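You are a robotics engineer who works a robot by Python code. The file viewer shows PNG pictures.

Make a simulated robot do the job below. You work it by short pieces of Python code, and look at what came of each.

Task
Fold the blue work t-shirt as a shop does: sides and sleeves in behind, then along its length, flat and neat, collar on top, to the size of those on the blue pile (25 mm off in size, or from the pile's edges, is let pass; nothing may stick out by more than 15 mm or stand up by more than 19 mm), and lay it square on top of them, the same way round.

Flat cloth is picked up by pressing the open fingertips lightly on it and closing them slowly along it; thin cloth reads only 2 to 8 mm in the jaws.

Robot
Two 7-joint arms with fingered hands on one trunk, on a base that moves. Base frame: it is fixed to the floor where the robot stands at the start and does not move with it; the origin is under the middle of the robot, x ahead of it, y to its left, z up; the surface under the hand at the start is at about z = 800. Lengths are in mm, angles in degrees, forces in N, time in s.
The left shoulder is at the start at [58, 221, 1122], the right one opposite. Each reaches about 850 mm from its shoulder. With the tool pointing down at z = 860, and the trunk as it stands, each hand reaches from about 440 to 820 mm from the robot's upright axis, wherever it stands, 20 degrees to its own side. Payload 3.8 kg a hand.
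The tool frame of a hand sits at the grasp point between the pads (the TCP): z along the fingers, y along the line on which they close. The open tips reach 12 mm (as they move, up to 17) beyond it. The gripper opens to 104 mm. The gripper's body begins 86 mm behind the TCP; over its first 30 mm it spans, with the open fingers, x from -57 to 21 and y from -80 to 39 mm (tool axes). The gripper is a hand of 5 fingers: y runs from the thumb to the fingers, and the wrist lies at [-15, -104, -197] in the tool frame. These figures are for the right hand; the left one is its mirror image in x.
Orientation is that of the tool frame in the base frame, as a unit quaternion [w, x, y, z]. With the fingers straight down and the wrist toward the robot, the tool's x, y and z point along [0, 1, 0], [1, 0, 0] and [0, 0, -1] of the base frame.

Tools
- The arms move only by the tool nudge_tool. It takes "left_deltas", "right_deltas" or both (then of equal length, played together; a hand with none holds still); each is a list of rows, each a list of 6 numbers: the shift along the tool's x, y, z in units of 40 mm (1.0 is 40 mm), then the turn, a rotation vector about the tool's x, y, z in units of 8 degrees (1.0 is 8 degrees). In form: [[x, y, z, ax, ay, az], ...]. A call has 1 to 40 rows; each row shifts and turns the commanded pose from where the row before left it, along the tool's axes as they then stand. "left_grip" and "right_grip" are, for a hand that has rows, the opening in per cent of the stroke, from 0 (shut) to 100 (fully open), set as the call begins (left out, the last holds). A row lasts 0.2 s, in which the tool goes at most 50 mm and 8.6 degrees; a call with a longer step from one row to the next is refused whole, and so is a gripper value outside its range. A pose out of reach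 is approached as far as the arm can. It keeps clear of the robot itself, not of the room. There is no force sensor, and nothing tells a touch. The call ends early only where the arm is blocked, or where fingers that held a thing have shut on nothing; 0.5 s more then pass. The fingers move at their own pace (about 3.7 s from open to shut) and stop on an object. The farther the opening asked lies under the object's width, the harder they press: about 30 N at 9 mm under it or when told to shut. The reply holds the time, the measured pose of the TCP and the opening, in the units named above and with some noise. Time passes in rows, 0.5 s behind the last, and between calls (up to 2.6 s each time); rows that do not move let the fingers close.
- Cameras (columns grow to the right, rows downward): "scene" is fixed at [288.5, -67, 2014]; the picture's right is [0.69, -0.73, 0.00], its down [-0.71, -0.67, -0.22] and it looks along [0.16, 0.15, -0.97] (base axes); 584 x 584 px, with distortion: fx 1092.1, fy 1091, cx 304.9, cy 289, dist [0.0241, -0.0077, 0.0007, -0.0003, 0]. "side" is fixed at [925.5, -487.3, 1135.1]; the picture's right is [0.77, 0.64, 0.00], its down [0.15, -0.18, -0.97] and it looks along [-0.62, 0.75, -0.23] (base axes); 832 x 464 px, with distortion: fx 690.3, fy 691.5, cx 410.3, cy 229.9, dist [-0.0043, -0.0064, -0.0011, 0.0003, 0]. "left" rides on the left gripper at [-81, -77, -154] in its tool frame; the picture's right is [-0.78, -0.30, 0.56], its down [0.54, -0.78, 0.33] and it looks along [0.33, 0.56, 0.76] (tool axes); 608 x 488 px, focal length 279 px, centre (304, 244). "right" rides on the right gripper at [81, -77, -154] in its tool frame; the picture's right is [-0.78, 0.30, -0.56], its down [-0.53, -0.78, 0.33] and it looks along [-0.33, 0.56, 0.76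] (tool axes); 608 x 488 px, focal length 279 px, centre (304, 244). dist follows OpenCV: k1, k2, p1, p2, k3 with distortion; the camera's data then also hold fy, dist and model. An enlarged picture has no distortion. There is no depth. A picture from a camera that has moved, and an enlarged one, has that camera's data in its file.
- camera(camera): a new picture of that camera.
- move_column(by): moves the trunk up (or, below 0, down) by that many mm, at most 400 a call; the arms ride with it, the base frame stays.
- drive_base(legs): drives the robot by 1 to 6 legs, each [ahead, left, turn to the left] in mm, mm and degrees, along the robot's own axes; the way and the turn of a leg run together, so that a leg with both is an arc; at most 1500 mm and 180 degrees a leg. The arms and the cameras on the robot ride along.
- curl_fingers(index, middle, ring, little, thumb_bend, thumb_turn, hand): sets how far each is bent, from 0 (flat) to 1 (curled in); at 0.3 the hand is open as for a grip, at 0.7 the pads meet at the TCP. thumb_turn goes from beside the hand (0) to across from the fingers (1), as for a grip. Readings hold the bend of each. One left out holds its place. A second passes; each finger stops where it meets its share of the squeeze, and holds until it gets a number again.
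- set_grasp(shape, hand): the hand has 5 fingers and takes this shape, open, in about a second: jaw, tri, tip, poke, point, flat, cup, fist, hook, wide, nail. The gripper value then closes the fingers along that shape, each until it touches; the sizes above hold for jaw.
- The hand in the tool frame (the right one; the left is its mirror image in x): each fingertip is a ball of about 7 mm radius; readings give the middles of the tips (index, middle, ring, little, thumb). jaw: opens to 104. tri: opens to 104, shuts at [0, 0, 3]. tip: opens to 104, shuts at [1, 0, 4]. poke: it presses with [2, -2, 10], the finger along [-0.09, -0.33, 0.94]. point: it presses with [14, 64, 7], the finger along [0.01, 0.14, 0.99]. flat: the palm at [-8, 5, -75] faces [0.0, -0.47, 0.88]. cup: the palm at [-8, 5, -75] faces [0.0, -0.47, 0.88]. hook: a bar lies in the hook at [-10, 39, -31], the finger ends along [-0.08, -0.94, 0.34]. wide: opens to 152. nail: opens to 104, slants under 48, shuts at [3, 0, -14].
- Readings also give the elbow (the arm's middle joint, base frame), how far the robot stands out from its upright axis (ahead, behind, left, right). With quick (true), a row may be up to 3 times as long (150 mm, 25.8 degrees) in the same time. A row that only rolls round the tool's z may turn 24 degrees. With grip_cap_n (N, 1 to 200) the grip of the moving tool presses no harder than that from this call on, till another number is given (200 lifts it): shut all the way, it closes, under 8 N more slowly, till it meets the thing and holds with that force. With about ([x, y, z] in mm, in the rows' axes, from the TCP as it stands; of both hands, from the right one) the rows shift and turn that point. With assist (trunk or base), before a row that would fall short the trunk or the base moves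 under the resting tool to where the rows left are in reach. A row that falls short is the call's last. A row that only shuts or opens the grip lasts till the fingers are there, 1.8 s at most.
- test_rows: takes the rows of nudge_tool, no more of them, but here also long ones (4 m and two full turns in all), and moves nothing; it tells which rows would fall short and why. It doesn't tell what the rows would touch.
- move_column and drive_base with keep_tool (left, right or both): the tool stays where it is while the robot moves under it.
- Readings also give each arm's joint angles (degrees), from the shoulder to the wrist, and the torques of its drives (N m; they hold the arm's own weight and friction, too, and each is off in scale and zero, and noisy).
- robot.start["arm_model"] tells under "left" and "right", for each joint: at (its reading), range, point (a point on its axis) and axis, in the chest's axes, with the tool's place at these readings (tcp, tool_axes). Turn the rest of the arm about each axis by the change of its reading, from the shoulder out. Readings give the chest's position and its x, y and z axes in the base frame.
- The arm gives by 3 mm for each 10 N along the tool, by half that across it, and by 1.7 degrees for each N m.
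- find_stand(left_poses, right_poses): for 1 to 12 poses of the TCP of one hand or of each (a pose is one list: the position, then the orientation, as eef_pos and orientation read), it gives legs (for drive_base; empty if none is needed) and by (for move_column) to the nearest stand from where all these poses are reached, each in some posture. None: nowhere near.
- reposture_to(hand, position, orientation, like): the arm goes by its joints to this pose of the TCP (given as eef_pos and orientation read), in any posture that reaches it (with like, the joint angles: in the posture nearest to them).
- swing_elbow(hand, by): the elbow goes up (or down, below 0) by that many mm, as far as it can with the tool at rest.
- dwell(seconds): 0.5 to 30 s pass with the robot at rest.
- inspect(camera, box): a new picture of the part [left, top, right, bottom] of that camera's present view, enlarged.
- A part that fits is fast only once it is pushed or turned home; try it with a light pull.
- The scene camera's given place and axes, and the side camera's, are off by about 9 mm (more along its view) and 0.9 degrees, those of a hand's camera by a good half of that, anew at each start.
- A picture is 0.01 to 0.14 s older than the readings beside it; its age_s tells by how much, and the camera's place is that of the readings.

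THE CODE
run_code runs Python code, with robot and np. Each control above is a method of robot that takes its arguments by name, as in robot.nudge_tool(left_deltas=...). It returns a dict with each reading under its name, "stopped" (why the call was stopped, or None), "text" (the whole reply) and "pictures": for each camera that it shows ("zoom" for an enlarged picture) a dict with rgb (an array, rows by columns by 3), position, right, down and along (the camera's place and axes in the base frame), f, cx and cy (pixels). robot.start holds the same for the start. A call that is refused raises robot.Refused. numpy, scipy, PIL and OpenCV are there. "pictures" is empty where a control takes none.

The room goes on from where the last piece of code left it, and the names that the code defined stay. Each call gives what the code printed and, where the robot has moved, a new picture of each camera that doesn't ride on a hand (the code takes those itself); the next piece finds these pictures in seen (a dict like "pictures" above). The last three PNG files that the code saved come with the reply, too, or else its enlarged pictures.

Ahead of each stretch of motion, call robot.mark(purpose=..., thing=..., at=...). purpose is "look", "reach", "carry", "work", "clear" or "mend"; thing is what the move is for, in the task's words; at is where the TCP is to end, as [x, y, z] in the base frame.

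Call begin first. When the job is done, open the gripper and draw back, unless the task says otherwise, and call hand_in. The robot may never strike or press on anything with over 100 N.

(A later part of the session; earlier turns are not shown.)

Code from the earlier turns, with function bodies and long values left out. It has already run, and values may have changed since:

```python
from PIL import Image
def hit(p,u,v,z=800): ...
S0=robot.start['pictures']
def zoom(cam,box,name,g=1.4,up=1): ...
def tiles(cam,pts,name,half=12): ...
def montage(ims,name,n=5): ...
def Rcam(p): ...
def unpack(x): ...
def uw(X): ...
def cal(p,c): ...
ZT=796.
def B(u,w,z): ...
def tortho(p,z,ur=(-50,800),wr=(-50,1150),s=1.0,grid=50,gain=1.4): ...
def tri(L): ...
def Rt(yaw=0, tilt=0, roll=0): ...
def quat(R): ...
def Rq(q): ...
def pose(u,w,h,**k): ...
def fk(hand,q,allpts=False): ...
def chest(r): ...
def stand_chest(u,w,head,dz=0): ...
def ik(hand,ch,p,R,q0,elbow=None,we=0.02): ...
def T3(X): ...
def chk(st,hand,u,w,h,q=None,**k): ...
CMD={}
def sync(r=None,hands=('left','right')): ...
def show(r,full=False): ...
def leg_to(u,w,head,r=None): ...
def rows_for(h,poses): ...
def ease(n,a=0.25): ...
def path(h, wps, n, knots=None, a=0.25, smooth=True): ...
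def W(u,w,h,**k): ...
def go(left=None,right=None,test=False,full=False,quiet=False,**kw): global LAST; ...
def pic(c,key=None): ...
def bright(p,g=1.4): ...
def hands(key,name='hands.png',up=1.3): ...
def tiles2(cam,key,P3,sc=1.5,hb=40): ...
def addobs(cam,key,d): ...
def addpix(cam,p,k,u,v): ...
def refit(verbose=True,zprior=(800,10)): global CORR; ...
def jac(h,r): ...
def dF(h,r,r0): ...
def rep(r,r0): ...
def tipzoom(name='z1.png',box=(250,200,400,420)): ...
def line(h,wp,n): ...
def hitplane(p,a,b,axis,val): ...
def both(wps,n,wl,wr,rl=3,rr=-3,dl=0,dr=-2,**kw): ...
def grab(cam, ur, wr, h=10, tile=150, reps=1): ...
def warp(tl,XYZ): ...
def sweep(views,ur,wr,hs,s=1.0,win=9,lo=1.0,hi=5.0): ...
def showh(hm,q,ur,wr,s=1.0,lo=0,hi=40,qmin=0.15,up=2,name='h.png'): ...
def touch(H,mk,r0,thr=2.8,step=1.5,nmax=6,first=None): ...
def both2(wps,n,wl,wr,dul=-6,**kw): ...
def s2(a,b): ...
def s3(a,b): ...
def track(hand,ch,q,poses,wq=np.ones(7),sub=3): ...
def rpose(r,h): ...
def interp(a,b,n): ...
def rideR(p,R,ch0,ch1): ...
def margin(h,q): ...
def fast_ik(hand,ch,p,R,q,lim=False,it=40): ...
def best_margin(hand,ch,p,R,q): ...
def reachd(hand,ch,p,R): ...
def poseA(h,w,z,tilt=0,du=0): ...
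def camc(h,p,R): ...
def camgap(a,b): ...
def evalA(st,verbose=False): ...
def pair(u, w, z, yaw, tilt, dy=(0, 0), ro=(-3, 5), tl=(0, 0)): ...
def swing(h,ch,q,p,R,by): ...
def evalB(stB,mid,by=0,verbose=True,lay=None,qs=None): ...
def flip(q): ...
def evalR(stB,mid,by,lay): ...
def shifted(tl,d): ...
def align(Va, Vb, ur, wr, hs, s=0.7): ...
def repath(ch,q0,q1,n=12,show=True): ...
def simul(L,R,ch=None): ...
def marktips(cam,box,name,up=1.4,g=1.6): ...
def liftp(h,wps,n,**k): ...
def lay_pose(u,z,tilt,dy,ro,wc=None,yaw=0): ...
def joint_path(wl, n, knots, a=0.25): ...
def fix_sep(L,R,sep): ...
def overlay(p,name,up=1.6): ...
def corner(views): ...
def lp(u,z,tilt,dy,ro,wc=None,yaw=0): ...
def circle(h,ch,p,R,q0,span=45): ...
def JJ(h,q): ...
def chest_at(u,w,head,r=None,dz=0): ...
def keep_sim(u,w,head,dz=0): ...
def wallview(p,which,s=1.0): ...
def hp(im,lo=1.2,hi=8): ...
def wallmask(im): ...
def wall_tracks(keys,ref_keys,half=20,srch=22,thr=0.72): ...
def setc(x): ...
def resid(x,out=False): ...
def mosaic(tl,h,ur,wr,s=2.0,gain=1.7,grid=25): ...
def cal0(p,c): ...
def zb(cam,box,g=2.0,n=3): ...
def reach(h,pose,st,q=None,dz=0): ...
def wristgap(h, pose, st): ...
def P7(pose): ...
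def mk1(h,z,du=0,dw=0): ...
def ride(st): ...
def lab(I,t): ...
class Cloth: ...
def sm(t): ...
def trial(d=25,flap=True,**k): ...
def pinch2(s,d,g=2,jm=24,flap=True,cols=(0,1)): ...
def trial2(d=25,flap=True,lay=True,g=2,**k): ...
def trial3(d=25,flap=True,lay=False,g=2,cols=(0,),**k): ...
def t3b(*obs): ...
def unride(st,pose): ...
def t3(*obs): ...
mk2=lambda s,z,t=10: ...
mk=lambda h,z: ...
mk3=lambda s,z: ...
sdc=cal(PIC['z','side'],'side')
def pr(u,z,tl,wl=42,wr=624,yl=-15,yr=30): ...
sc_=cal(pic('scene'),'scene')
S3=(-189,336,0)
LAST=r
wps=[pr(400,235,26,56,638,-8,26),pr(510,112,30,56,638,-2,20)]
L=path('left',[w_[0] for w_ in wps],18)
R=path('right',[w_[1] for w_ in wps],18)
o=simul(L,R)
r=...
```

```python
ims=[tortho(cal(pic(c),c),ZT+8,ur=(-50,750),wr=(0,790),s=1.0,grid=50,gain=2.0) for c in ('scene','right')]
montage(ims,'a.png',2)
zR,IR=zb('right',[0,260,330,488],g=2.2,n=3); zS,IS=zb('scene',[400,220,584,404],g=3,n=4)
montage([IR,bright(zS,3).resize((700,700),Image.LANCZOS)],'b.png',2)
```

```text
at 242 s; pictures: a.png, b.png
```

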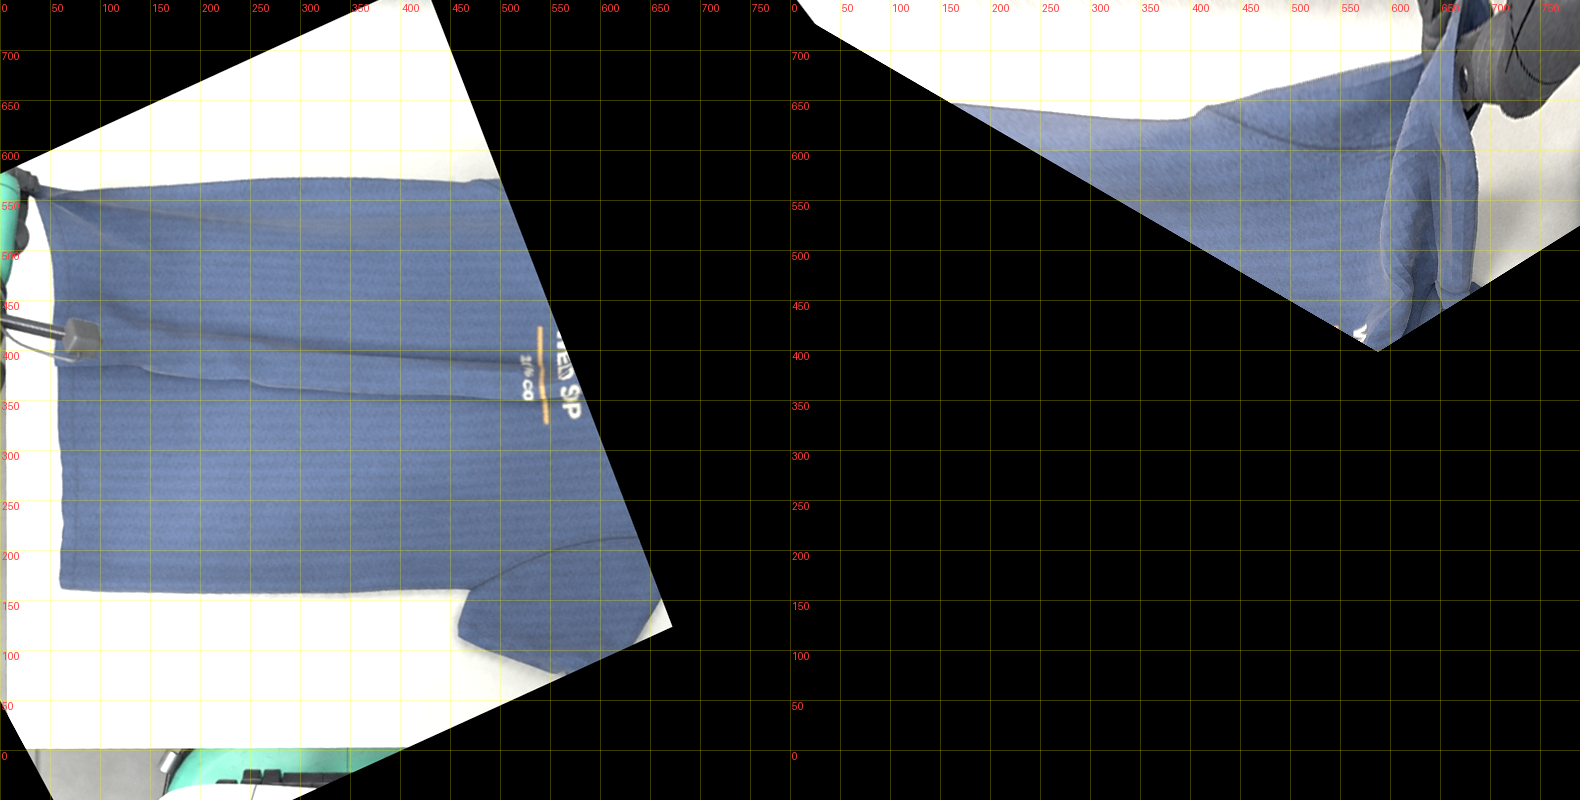

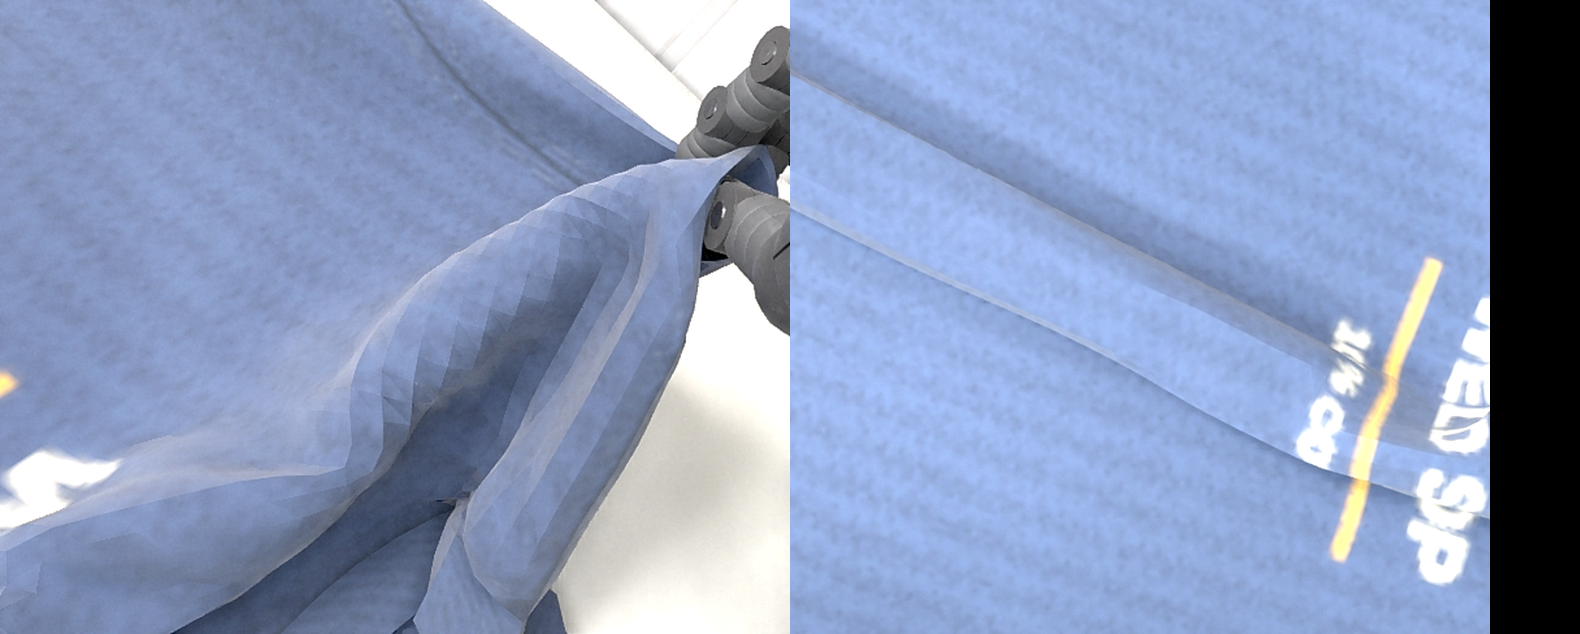

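```python
wps=[pr(580,42,28,54,640,0,20)]
L=path('left',[w_[0] for w_ in wps],7); R=path('right',[w_[1] for w_ in wps],7); o=simul(L,R)
r=go(L,R,quiet=True)
robot.mark(purpose='clear',thing='blue work t-shirt',at=[float(v) for v in B(590,640,ZT+60)])
wps=[pr(596,44,26,54,640,0,16),pr(592,62,24,54,640,0,14)]
L=path('left',[w_[0] for w_ in wps],10,knots=[0,0.6,1]); R=path('right',[w_[1] for w_ in wps],10,knots=[0,0.6,1]); o=simul(L,R)
r=go(L,R,left_grip=62,right_grip=62,full=True)
hands('d6')
```

```text
left max err 0.2 min margin 53 end q [ 66.  38. -60.  64.  23. -28.  46.] elbow [ 80. -48. 205.] max elbow w -48
right max err 0.2 min margin 47 end q [ 59.  29. -26.  49.  75. -34. -42.] elbow [ 84. 687. 179.] max elbow w 749
left max err 0.2 min margin 55 end q [ 73.  36. -64.  59.  35. -31.  38.] elbow [ 98. -39. 229.] max elbow w -32
right max err 0.2 min margin 41 end q [ 64.  29. -31.  49.  61. -36. -23.] elbow [ 96. 683. 196.] max elbow w 685
t 246.5 stopped None base [-190.  333.] 0.1 chest z 1130.6
left [591.   53.2  62.7] w=64.5 elbow [ 97. -41. 228.] err [-1.  -0.8  0.7] rot [-0.   0.1  0.2]
   q [73.1, 36.7, -64.0, 59.7, 35.2, -31.6, 37.1] tq [17.88, 2.18, 6.87, 2.75, -0.41, 0.78, -0.06] 
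   tips [[-5.9, 38.7, 3.8], [10.9, 38.7, 4.5], [27.7, 39.7, -0.2], [43.3, 41.8, -12.0], [0.5, -40.0, 3.1]] bend [0.45, 0.45, 0.45, 0.45, 0.45, 0.99]
right [591.3 639.6  63.2] w=64.7 elbow [ 95. 684. 194.] err [-0.7 -0.4  1.2] rot [-0.3  0.2 -0.1]
   q [63.5, 29.1, -30.2, 49.4, 61.0, -36.0, -22.6] tq [16.94, 2.68, 4.82, 5.85, 0.1, 0.8, -0.04] 
   tips [[6.4, 39.5, 3.9], [-11.2, 39.1, 3.7], [-28.1, 40.3, 1.2], [-43.6, 41.4, -12.6], [-0.5, -39.8, 3.5]] bend [0.45, 0.45, 0.45, 0.45, 0.45, 0.99]
at 246 s; pictures: scene, side, hands.png
```

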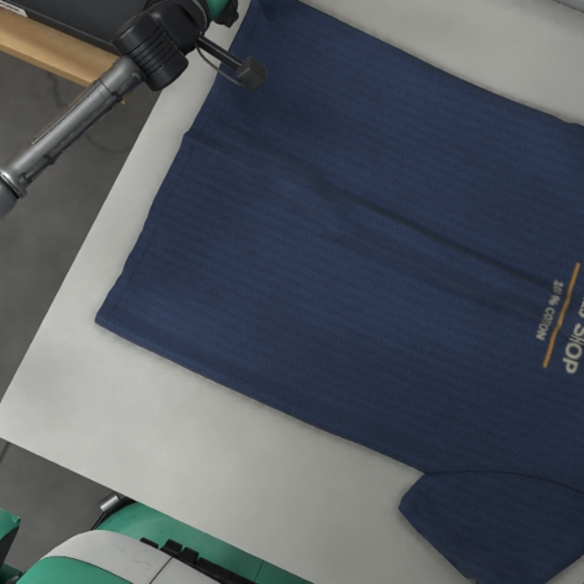

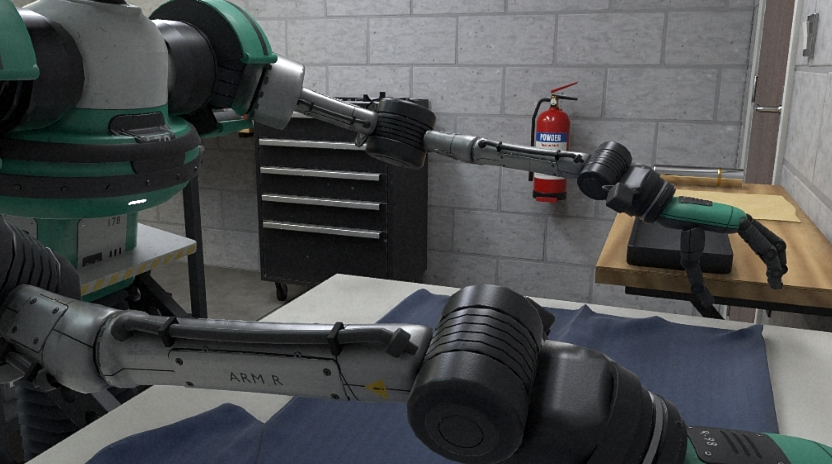

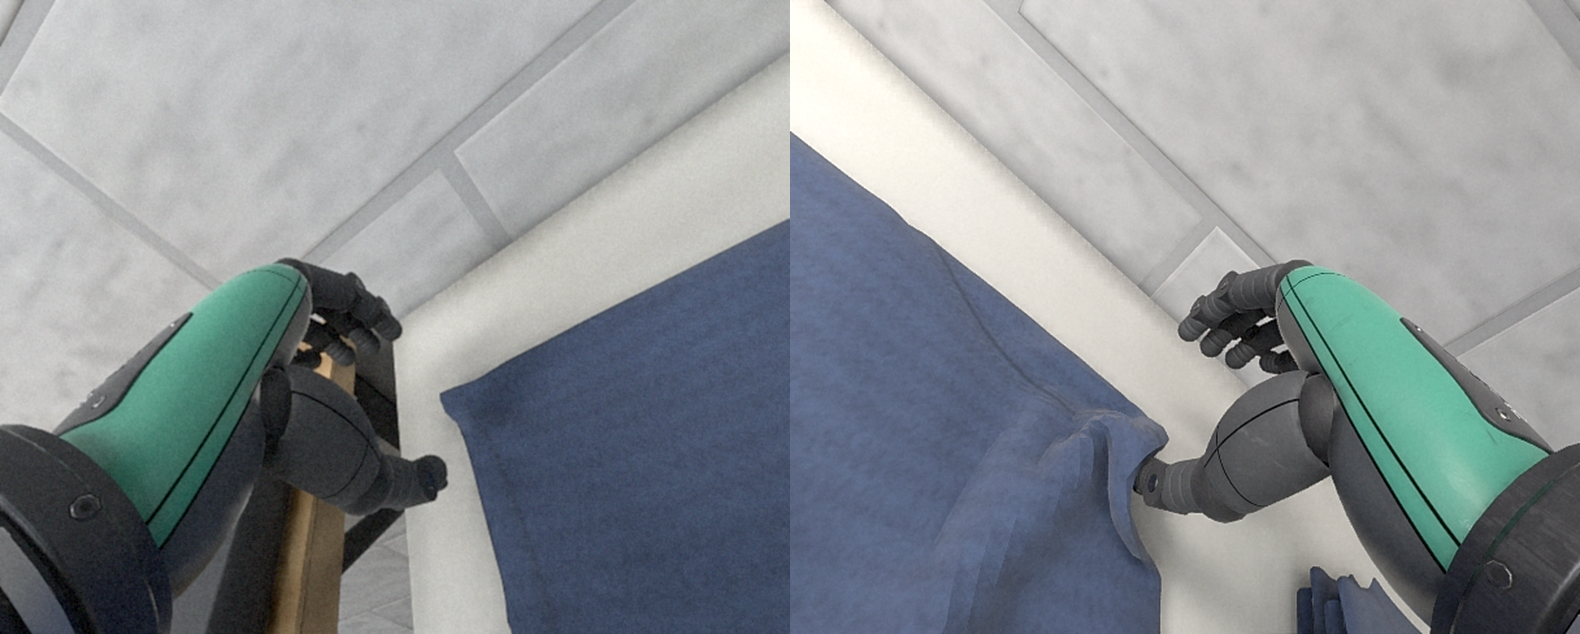

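```python
zR,IR=zb('right',[100,260,330,488],g=2.2,n=3)
robot.mark(purpose='reach',thing='far side of the blue work t-shirt',at=[float(v) for v in B(500,680,ZT+19)])
kn=[0,0.3,1]
L=path('left',[W(580,56,100,yaw=0,tilt=18),W(478,80,100,yaw=0,tilt=2)],9,knots=kn); R=path('right',[W(582,642,105,yaw=10,tilt=18),W(470,680,105,yaw=0,tilt=2)],9,knots=kn); o=simul(L,R)
r=go(L,R,left_grip=66,right_grip=66)
hands('d7')
ims=[tortho(cal(pic(c),c),ZT+7,ur=(250,700),wr=(0,790),s=1.0,grid=50,gain=2.0) for c in ('scene','side','left','right')]
montage(ims,'a.png',2)
```

```text
left max err 0.3 min margin 51 end q [ 78.  47. -65.  83.  53. -64.  36.] elbow [ 74. -83. 260.] max elbow w -40
right max err 0.3 min margin 44 end q [ 59.  46. -32.  81.  47. -71.  15.] elbow [ 48. 754. 208.] max elbow w 754
t 248.7 stopped None base [-190.   332.9] 0.1 chest z 1130.7
left [476.9  79.3 100. ] w=68.5 elbow [ 74. -84. 262.] err [-1.1 -0.7  0. ] rot [ 0.   0.2 -0.1]
right [468.9 680.1 105.8] w=68.7 elbow [ 46. 756. 209.] err [-1.1  0.1  0.8] rot [-0.2  0.  -0.1]
at 249 s; pictures: scene, side, hands.png, a.png
```

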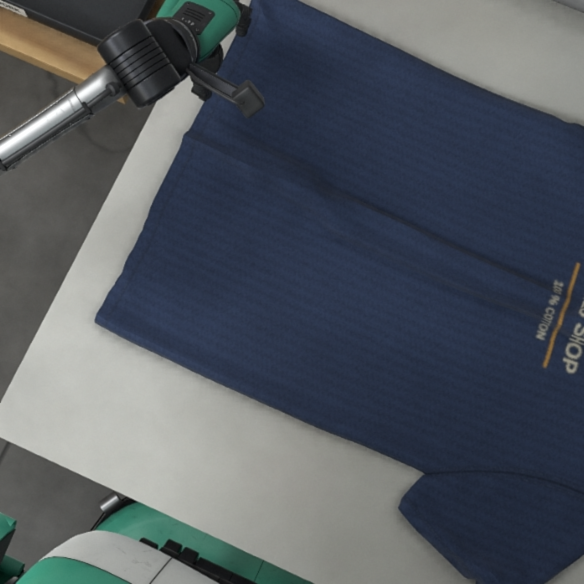

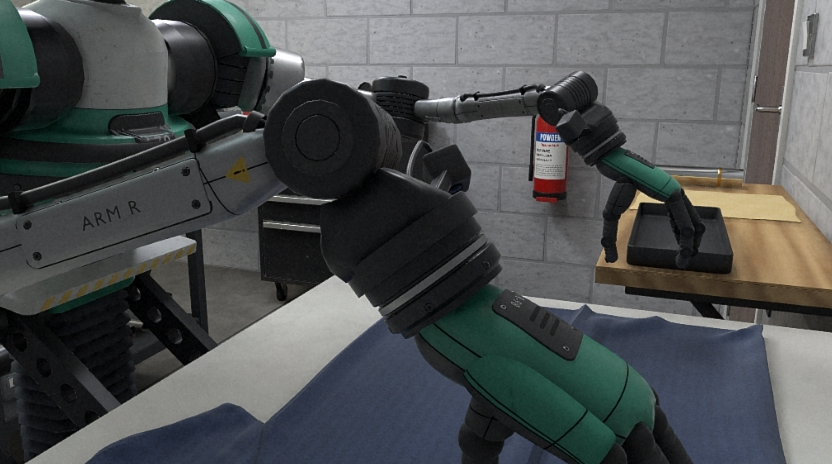

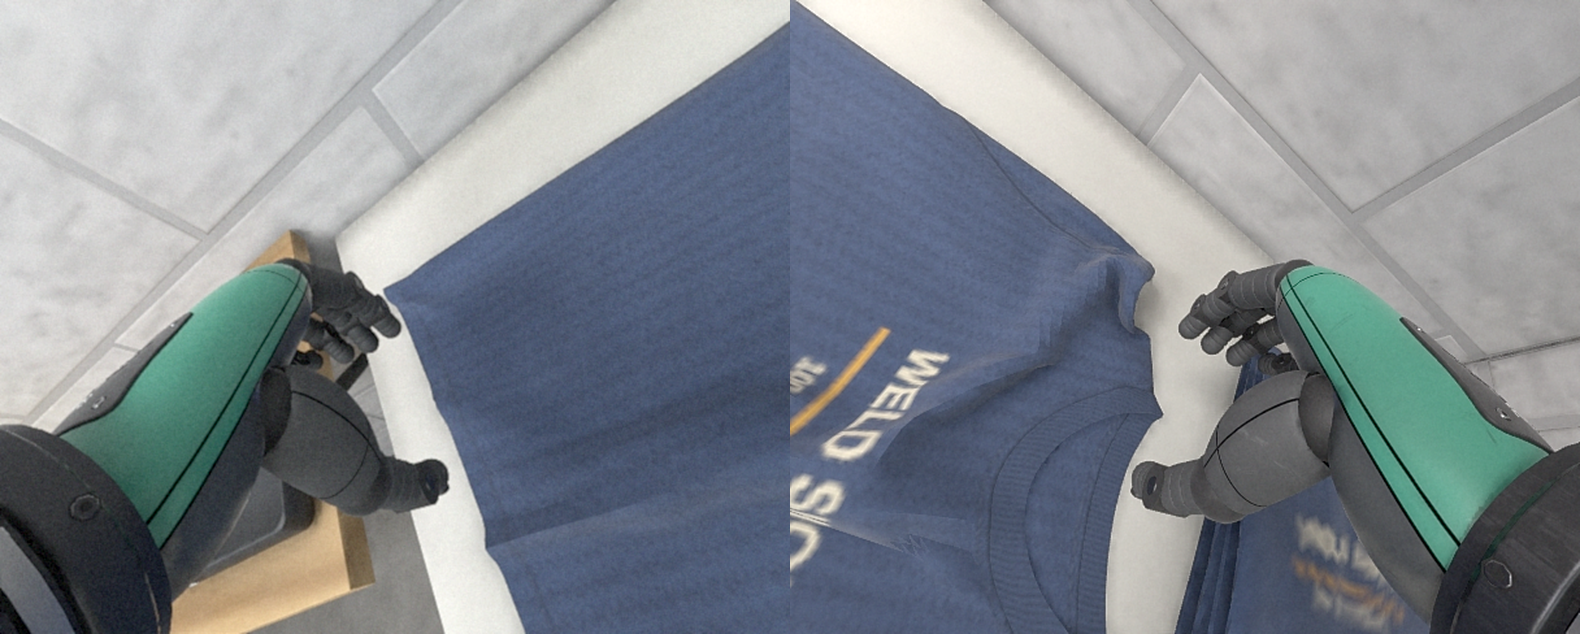

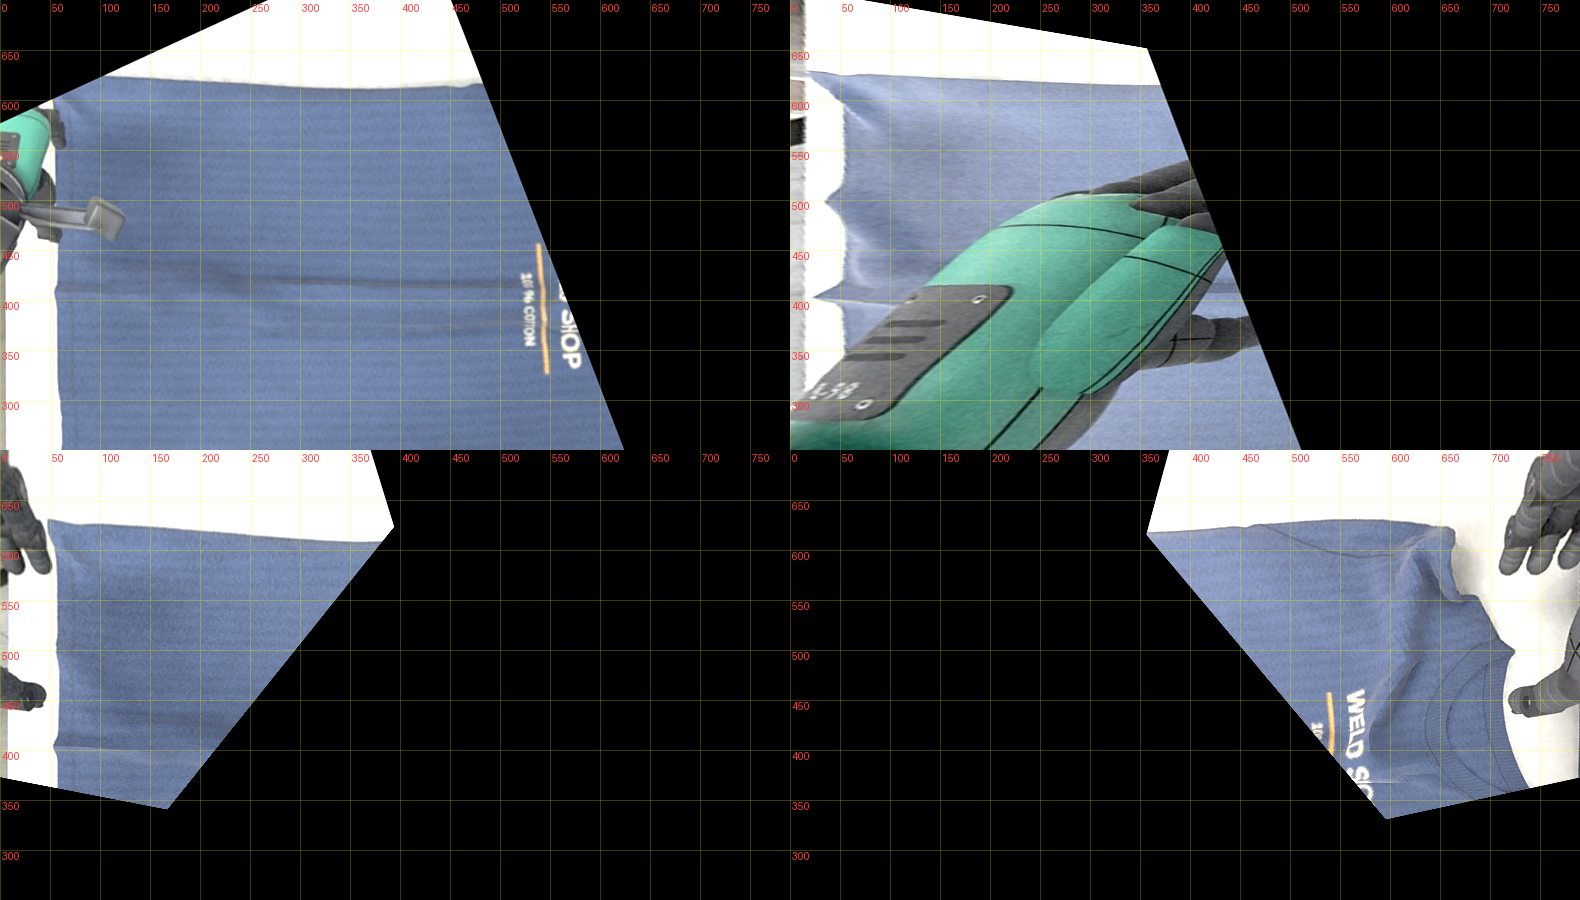

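```python
zR2,IR2=zb('right',[170,165,320,345],g=2.2,n=4)
print(zR2['rgb'].shape)
montage([bright(zR,2.2).resize((790,783),Image.LANCZOS),bright(zR2,2.2).resize((int(783*zR2['rgb'].shape[1]/zR2['rgb'].shape[0]),783),Image.LANCZOS)],'a.png',2)
ur=(400,680); wr=(520,780)
Vr=grab('right',ur,wr,h=10,tile=120,reps=3)
mosaic(Vr,7,ur,wr,s=3,gain=2.2).save('b.png'); print(T3(cal(zR2,'right')['position']),T3(cal(zR,'right')['position']))
```

```text
(488, 608, 3)
[389.3 598.6 263. ] [443.4 593.4 179.3]
at 249 s; pictures: a.png, b.png
```

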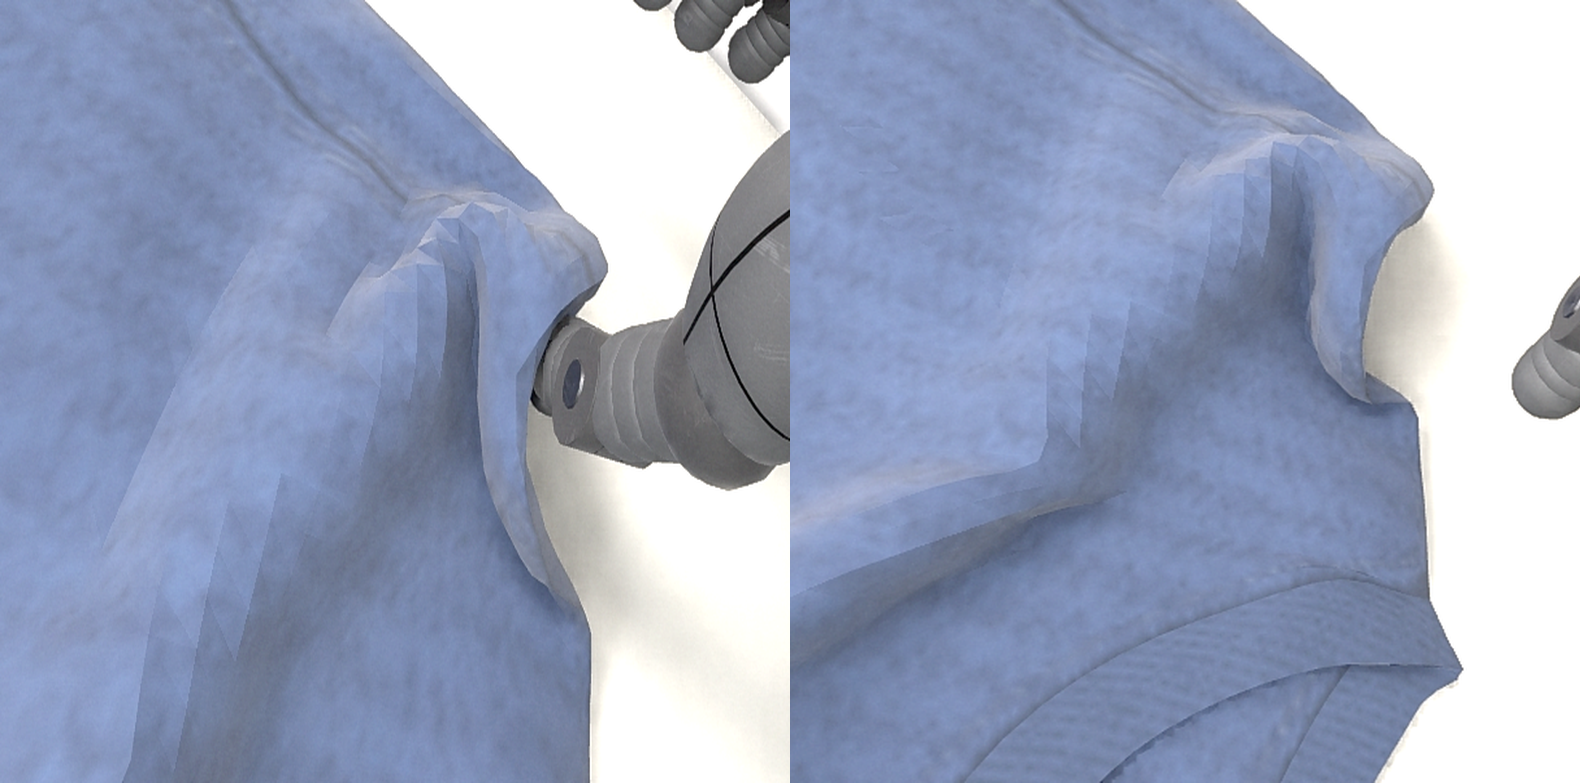

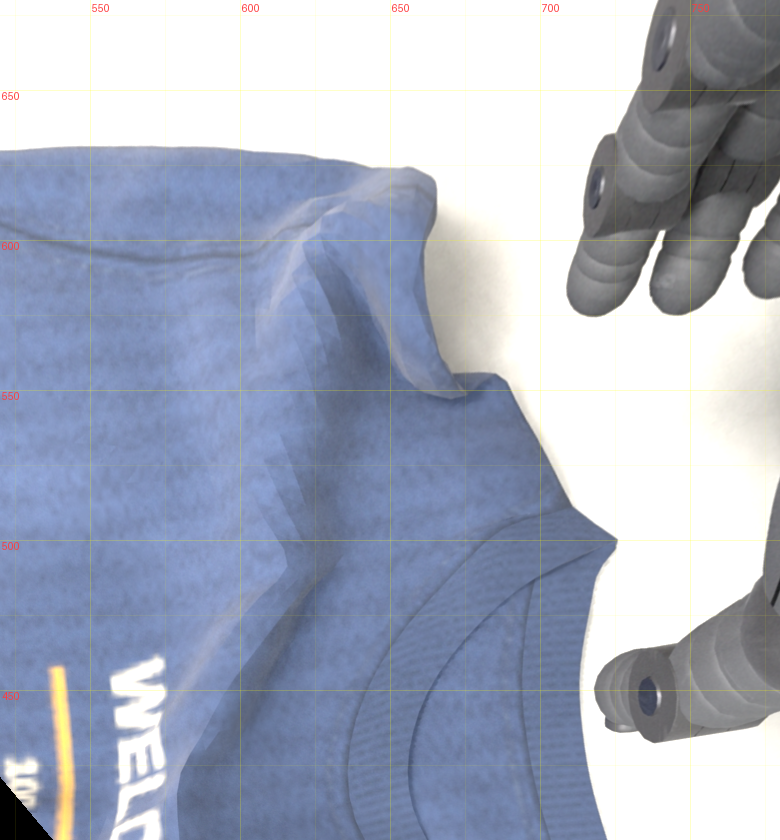

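```python
r0=LAST
L=path('left',[W(510,85,30,yaw=0,tilt=1,roll=-2)],8); R=path('right',[W(545,674,75,yaw=12,tilt=12),W(557,673,31,yaw=15,tilt=15)],8); simul(L,R)
r=go(L,R,quiet=True); rep(r,r0); r0=r
H={'right':28.0}
r=touch(H,lambda h,z:W(557,673,z,yaw=15,tilt=15),r0,thr=1.8,step=1.5,nmax=4)
zR,IR=zb('right',[170,210,380,410],g=2.2,n=3); IR.save('a.png')
```

```text
left max err 0.2 min margin 51 end q [ 75.  39. -67.  68.  53. -55.  31.] elbow [ 94. -51. 238.] max elbow w -51
right max err 0.2 min margin 46 end q [ 62.  33. -31.  50.  62. -44. -23.] elbow [ 86. 700. 195.] max elbow w 750
  left  cmd h 30.0 pos [509.   84.5  30.7] w 68.5 F [-0.9 -0.4  0.8 -0.3] tq [16.93, 2.2, 7.12, 2.47, -0.39, 0.73, -0.02] tipz [3.8 4.5 0.2 3.4] tipy [ 41.   41.   42.3 -43.9]
  right cmd h 31.0 pos [556.3 672.2  31.6] w 68.7 F [-0.5  1.4 -1.6 -2.4] tq [16.38, 3.91, 5.3, 5.91, 0.05, 0.78, 0.03] tipz [4.2 4.3 0.5 3.4] tipy [ 41.9  40.7  41.3 -41.8]
0
  left  cmd h 30.0 pos [509.1  84.4  30.6] w 68.5 F [ 1.4 -0.  -1.5 -0.2] tq [17.06, 2.83, 7.43, 2.94, -0.3, 0.69, -0.05] tipz [3.8 4.5 0.2 3.4] tipy [ 41.   41.   42.3 -43.9]
  right cmd h 28.0 pos [556.8 672.5  29.4] w 68.7 F [-0.6  0.4  0.9  0.4] tq [16.05, 3.09, 5.42, 5.67, 0.07, 0.72, 0.03] tipz [4.2 4.3 0.5 3.4] tipy [ 41.9  40.7  41.3 -41.8]
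1
  left  cmd h 30.0 pos [508.9  84.2  30.8] w 68.5 F [ 0.8 -0.1 -0.7 -0. ] tq [16.9, 2.38, 7.32, 2.72, -0.31, 0.71, -0.08] tipz [3.8 4.5 0.2 3.4] tipy [ 41.   41.   42.3 -43.9]
  right cmd h 26.5 pos [556.2 673.2  27.3] w 68.7 F [-0.9  0.5  1.1  0.3] tq [16.8, 3.35, 4.97, 5.43, 0.14, 0.76, 0.0] tipz [4.2 4.3 0.5 3.4] tipy [ 41.9  40.7  41.3 -41.8]
2
  left  cmd h 30.0 pos [508.8  84.   30.9] w 68.5 F [ 0.4 -0.2 -0.3 -0. ] tq [16.74, 2.12, 7.25, 2.7, -0.33, 0.73, -0.07] tipz [3.8 4.5 0.2 3.4] tipy [ 41.   41.   42.3 -43.9]
  right cmd h 25.0 pos [556.4 673.   26.8] w 68.7 F [-0.9  0.3  2.7  2. ] tq [15.8, 2.9, 4.77, 4.89, -0.06, 0.53, -0.01] tipz [4.2 4.3 0.5 3.4] tipy [ 41.9  40.7  41.3 -41.8]
at 252 s; pictures: scene, side, a.png
```

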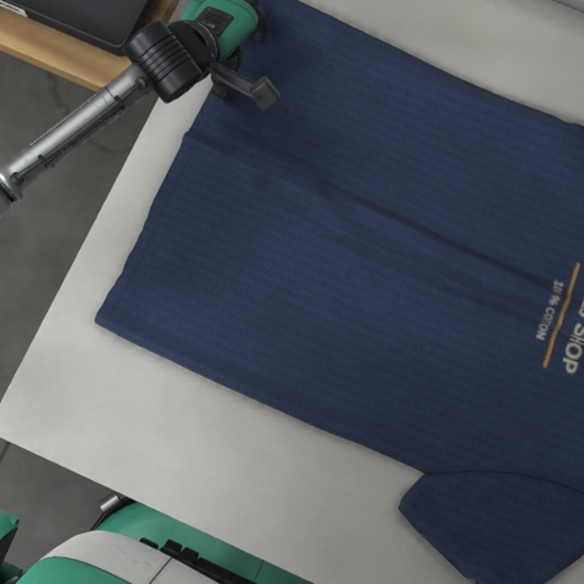

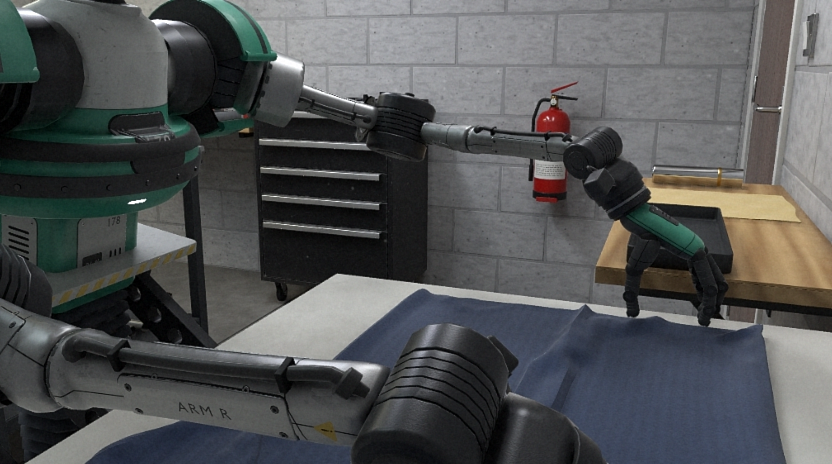

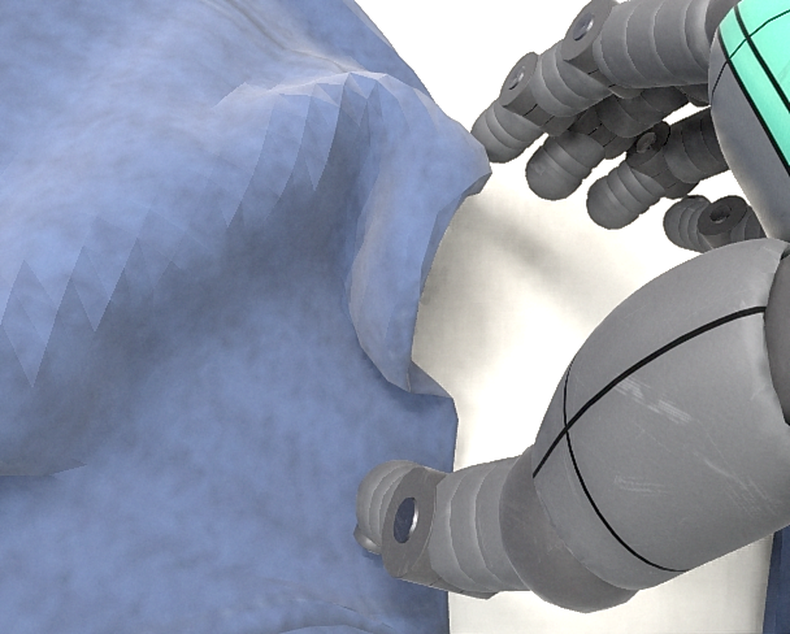

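```python
def bytip(h,u,w,z,i,**k):
    R_=Rt(**k); return (B(u,w,ZT+z)-R_@np.array(LAST[h+'_fingertips'][i]),R_)
th=T3(CMD['right'][0]+CMD['right'][1]@np.array(LAST['right_fingertips'][4])); print(th)
robot.mark(purpose='work',thing='far shoulder of the blue work t-shirt, smoothed flat',at=[float(v) for v in B(525,690,ZT+30)])
R=path('right',[bytip('right',th[0]-4,th[1]+3,th[2],4,yaw=14,tilt=27),bytip('right',th[0]-34,th[1]+17,th[2],4,yaw=12,tilt=27)],8,knots=[0,0.35,1]); simul(None,R)
r=go(None,R,quiet=True); rep(r,r0)
zR,IR=zb('right',[170,210,380,410],g=2.2,n=3)
montage([IR,tortho(cal(pic('right'),'right'),ZT+7,ur=(420,680),wr=(520,780),s=2.44,grid=25,gain=2.2)],'a.png',2)
```

```text
[518.9 683.3  10.9]
right max err 0.3 min margin 49 end q [ 43.  42. -23.  71.  62. -32. -17.] elbow [ 15. 741. 156.] max elbow w 741
  left  cmd h 30.0 pos [508.8  84.1  30.9] w 68.5 F [ 0.9 -0.1 -0.8 -0.1] tq [16.84, 2.5, 7.28, 2.82, -0.32, 0.71, -0.07] tipz [3.8 4.5 0.2 3.4] tipy [ 41.   41.   42.3 -43.9]
  right cmd h 32.9 pos [518.9 691.7  35.9] w 67.3 F [ 1.9 -2.   1.7  2.9] tq [11.83, 5.98, 5.51, 3.95, 0.0, 0.42, -0.04] tipz [4.2 4.3 0.5 3.4] tipy [ 41.9  40.7  41.3 -41.8]
at 255 s; pictures: scene, side, a.png
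```

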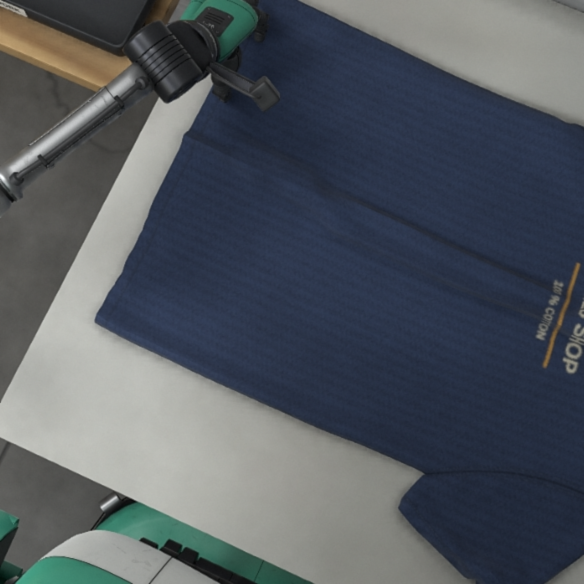

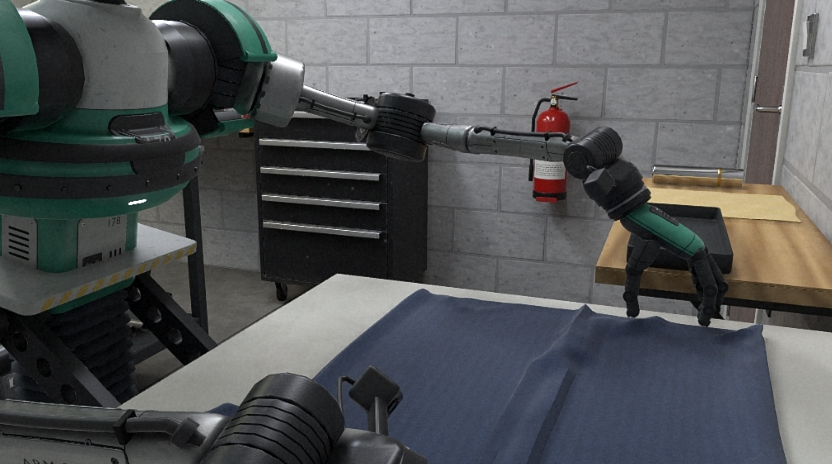

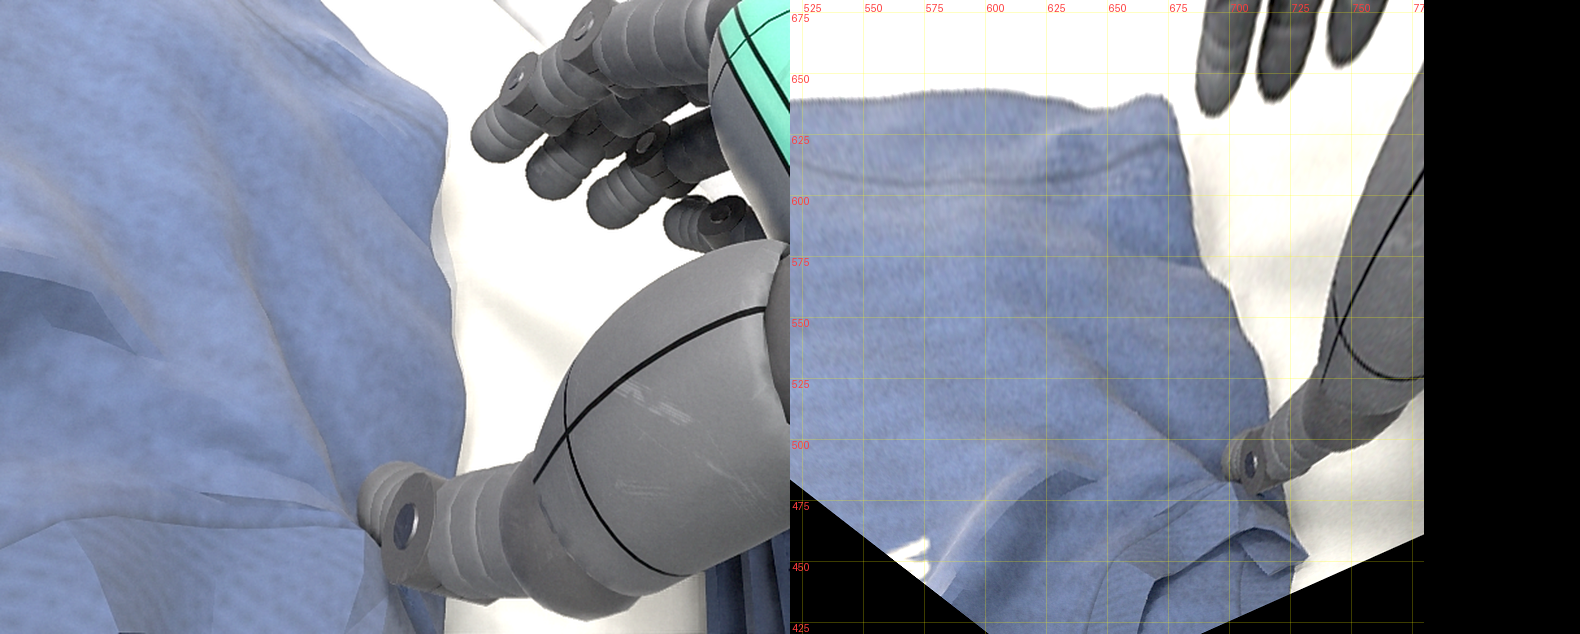

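```python
robot.mark(purpose='reach',thing='far side of the blue work t-shirt',at=[float(v) for v in B(525,689,ZT+18)])
th=T3(CMD['right'][0]+CMD['right'][1]@np.array(LAST['right_fingertips'][4])); print(th)
pR=bytip('right',th[0],th[1],13.5,4,yaw=16,tilt=0,roll=2); print(T3(pR[0]))
L=path('left',[W(514,85,19,yaw=0,tilt=0,roll=-2)],8); R=path('right',[pR],8); simul(L,R)
r=go(L,R,quiet=True); rep(r,r0)
H={'left':17.5}
if dF('left',r,r0)[3]<2.5: r=touch(H,lambda h,z:W(514,85,z,yaw=0,tilt=0,roll=-2),r0,thr=2.5,step=1.3,nmax=3)
tipzoom('a.png',box=(240,180,440,420))
```

```text
[484.9 700.3  10.9]
[525.1 688.8  16.9]
left max err 0.0 min margin 60 end q [ 75.  37. -66.  65.  54. -54.  29.] elbow [ 98. -42. 234.] max elbow w -42
right max err 0.3 min margin 38 end q [ 70.  31. -35.  40.  61. -59. -24.] elbow [105. 691. 221.] max elbow w 743
  left  cmd h 19.0 pos [513.   83.9  20. ] w 68.5 F [ 0.8 -0.1 -0.8 -0.1] tq [17.09, 2.62, 7.11, 2.81, -0.31, 0.73, -0.07] tipz [3.8 4.5 0.2 3.4] tipy [ 41.   41.   42.3 -43.9]
  right cmd h 16.9 pos [524.7 689.2  17.8] w 69.4 F [0.2 0.7 1.3 1.1] tq [17.25, 2.6, 4.73, 5.26, 0.12, 0.58, -0.02] tipz [4.2 4.3 0.5 3.4] tipy [ 41.9  40.7  41.3 -41.8]
0
  left  cmd h 17.5 pos [513.3  83.9  18.3] w 68.5 F [ 0.1 -0.2 -0.  -0. ] tq [16.75, 2.05, 7.01, 2.74, -0.36, 0.75, -0.07] tipz [3.8 4.5 0.2 3.4] tipy [ 41.   41.   42.3 -43.9]
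  right cmd h 16.9 pos [524.8 689.1  17.8] w 69.4 F [0.4 0.6 1.4 1.4] tq [16.61, 2.9, 4.46, 5.47, 0.07, 0.54, -0.01] tipz [4.2 4.3 0.5 3.4] tipy [ 41.9  40.7  41.3 -41.8]
1
  left  cmd h 16.2 pos [513.   84.6  17.6] w 68.7 F [ 0.2 -0.4  2.1  2. ] tq [15.1, 2.65, 6.05, 2.68, -0.26, 0.57, -0.05] tipz [3.8 4.5 0.2 3.4] tipy [ 41.   41.   42.3 -43.9]
  right cmd h 16.9 pos [524.4 689.2  18. ] w 69.4 F [0.3 0.6 1.5 1.5] tq [16.65, 2.85, 4.69, 5.3, 0.08, 0.55, -0.01] tipz [4.2 4.3 0.5 3.4] tipy [ 41.9  40.7  41.3 -41.8]
2
  left  cmd h 14.9 pos [513.   84.4  17.4] w 68.5 F [ 0.5 -0.1  2.8  3.2] tq [14.38, 2.88, 5.95, 2.32, -0.24, 0.43, -0.15] tipz [3.8 4.5 0.2 4. ] tipy [ 41.   41.   42.3 -41.7]
  right cmd h 16.9 pos [524.3 689.1  18. ] w 69.4 F [0.8 0.6 0.6 1.1] tq [16.99, 3.04, 4.75, 5.55, 0.11, 0.53, 0.02] tipz [4.2 4.3 0.5 3.4] tipy [ 41.9  40.7  41.3 -41.8]
at 260 s; pictures: scene, side, a.png
```

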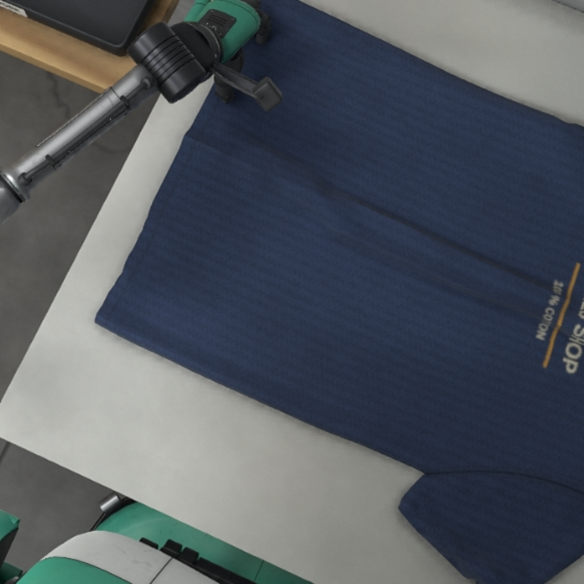

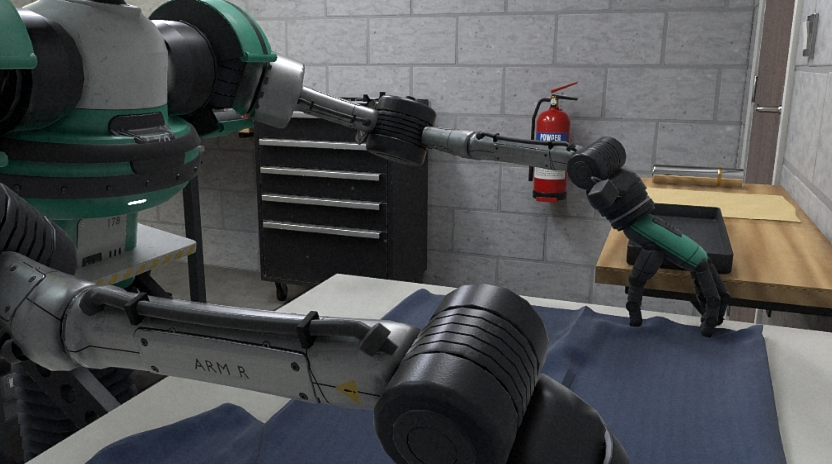

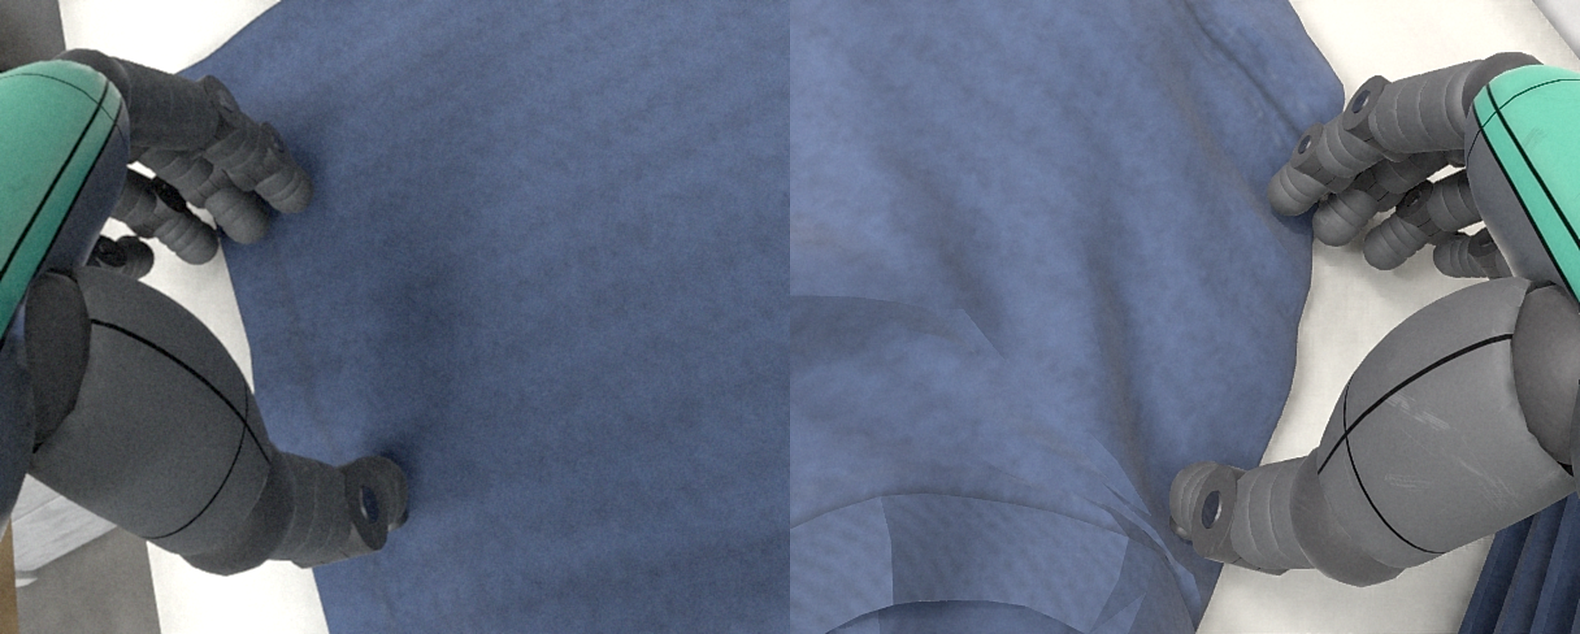

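```python
R=[bytip('right',th[0],th[1],12.5,4,yaw=17,tilt=5,roll=2),bytip('right',th[0],th[1]-1,12.5,4,yaw=21,tilt=7,roll=2),bytip('right',th[0],th[1]-2,12.5,4,yaw=25,tilt=5,roll=1),bytip('right',th[0],th[1]-2,11.8,4,yaw=25,tilt=0.5,roll=0)]
r=go(None,R,quiet=True); rep(r,r0)
tipzoom('a.png',box=(240,180,440,420))
```

```text
left  cmd h 14.9 pos [513.3  84.2  17.1] w 68.5 F [ 0.2 -0.3  3.8  3.9] tq [14.83, 1.76, 5.67, 1.79, -0.16, 0.37, -0.17] tipz [3.8 4.  0.2 3.2] tipy [ 41.   41.9  42.3 -42.8]
  right cmd h 15.6 pos [522.4 680.3  17. ] w 69.4 F [1.1 0.7 0.6 1.2] tq [16.47, 3.38, 4.21, 5.86, 0.12, 0.46, 0.03] tipz [4.2 4.3 0.5 3.4] tipy [ 41.9  40.7  41.3 -41.8]
at 261 s; pictures: scene, side, a.png
```

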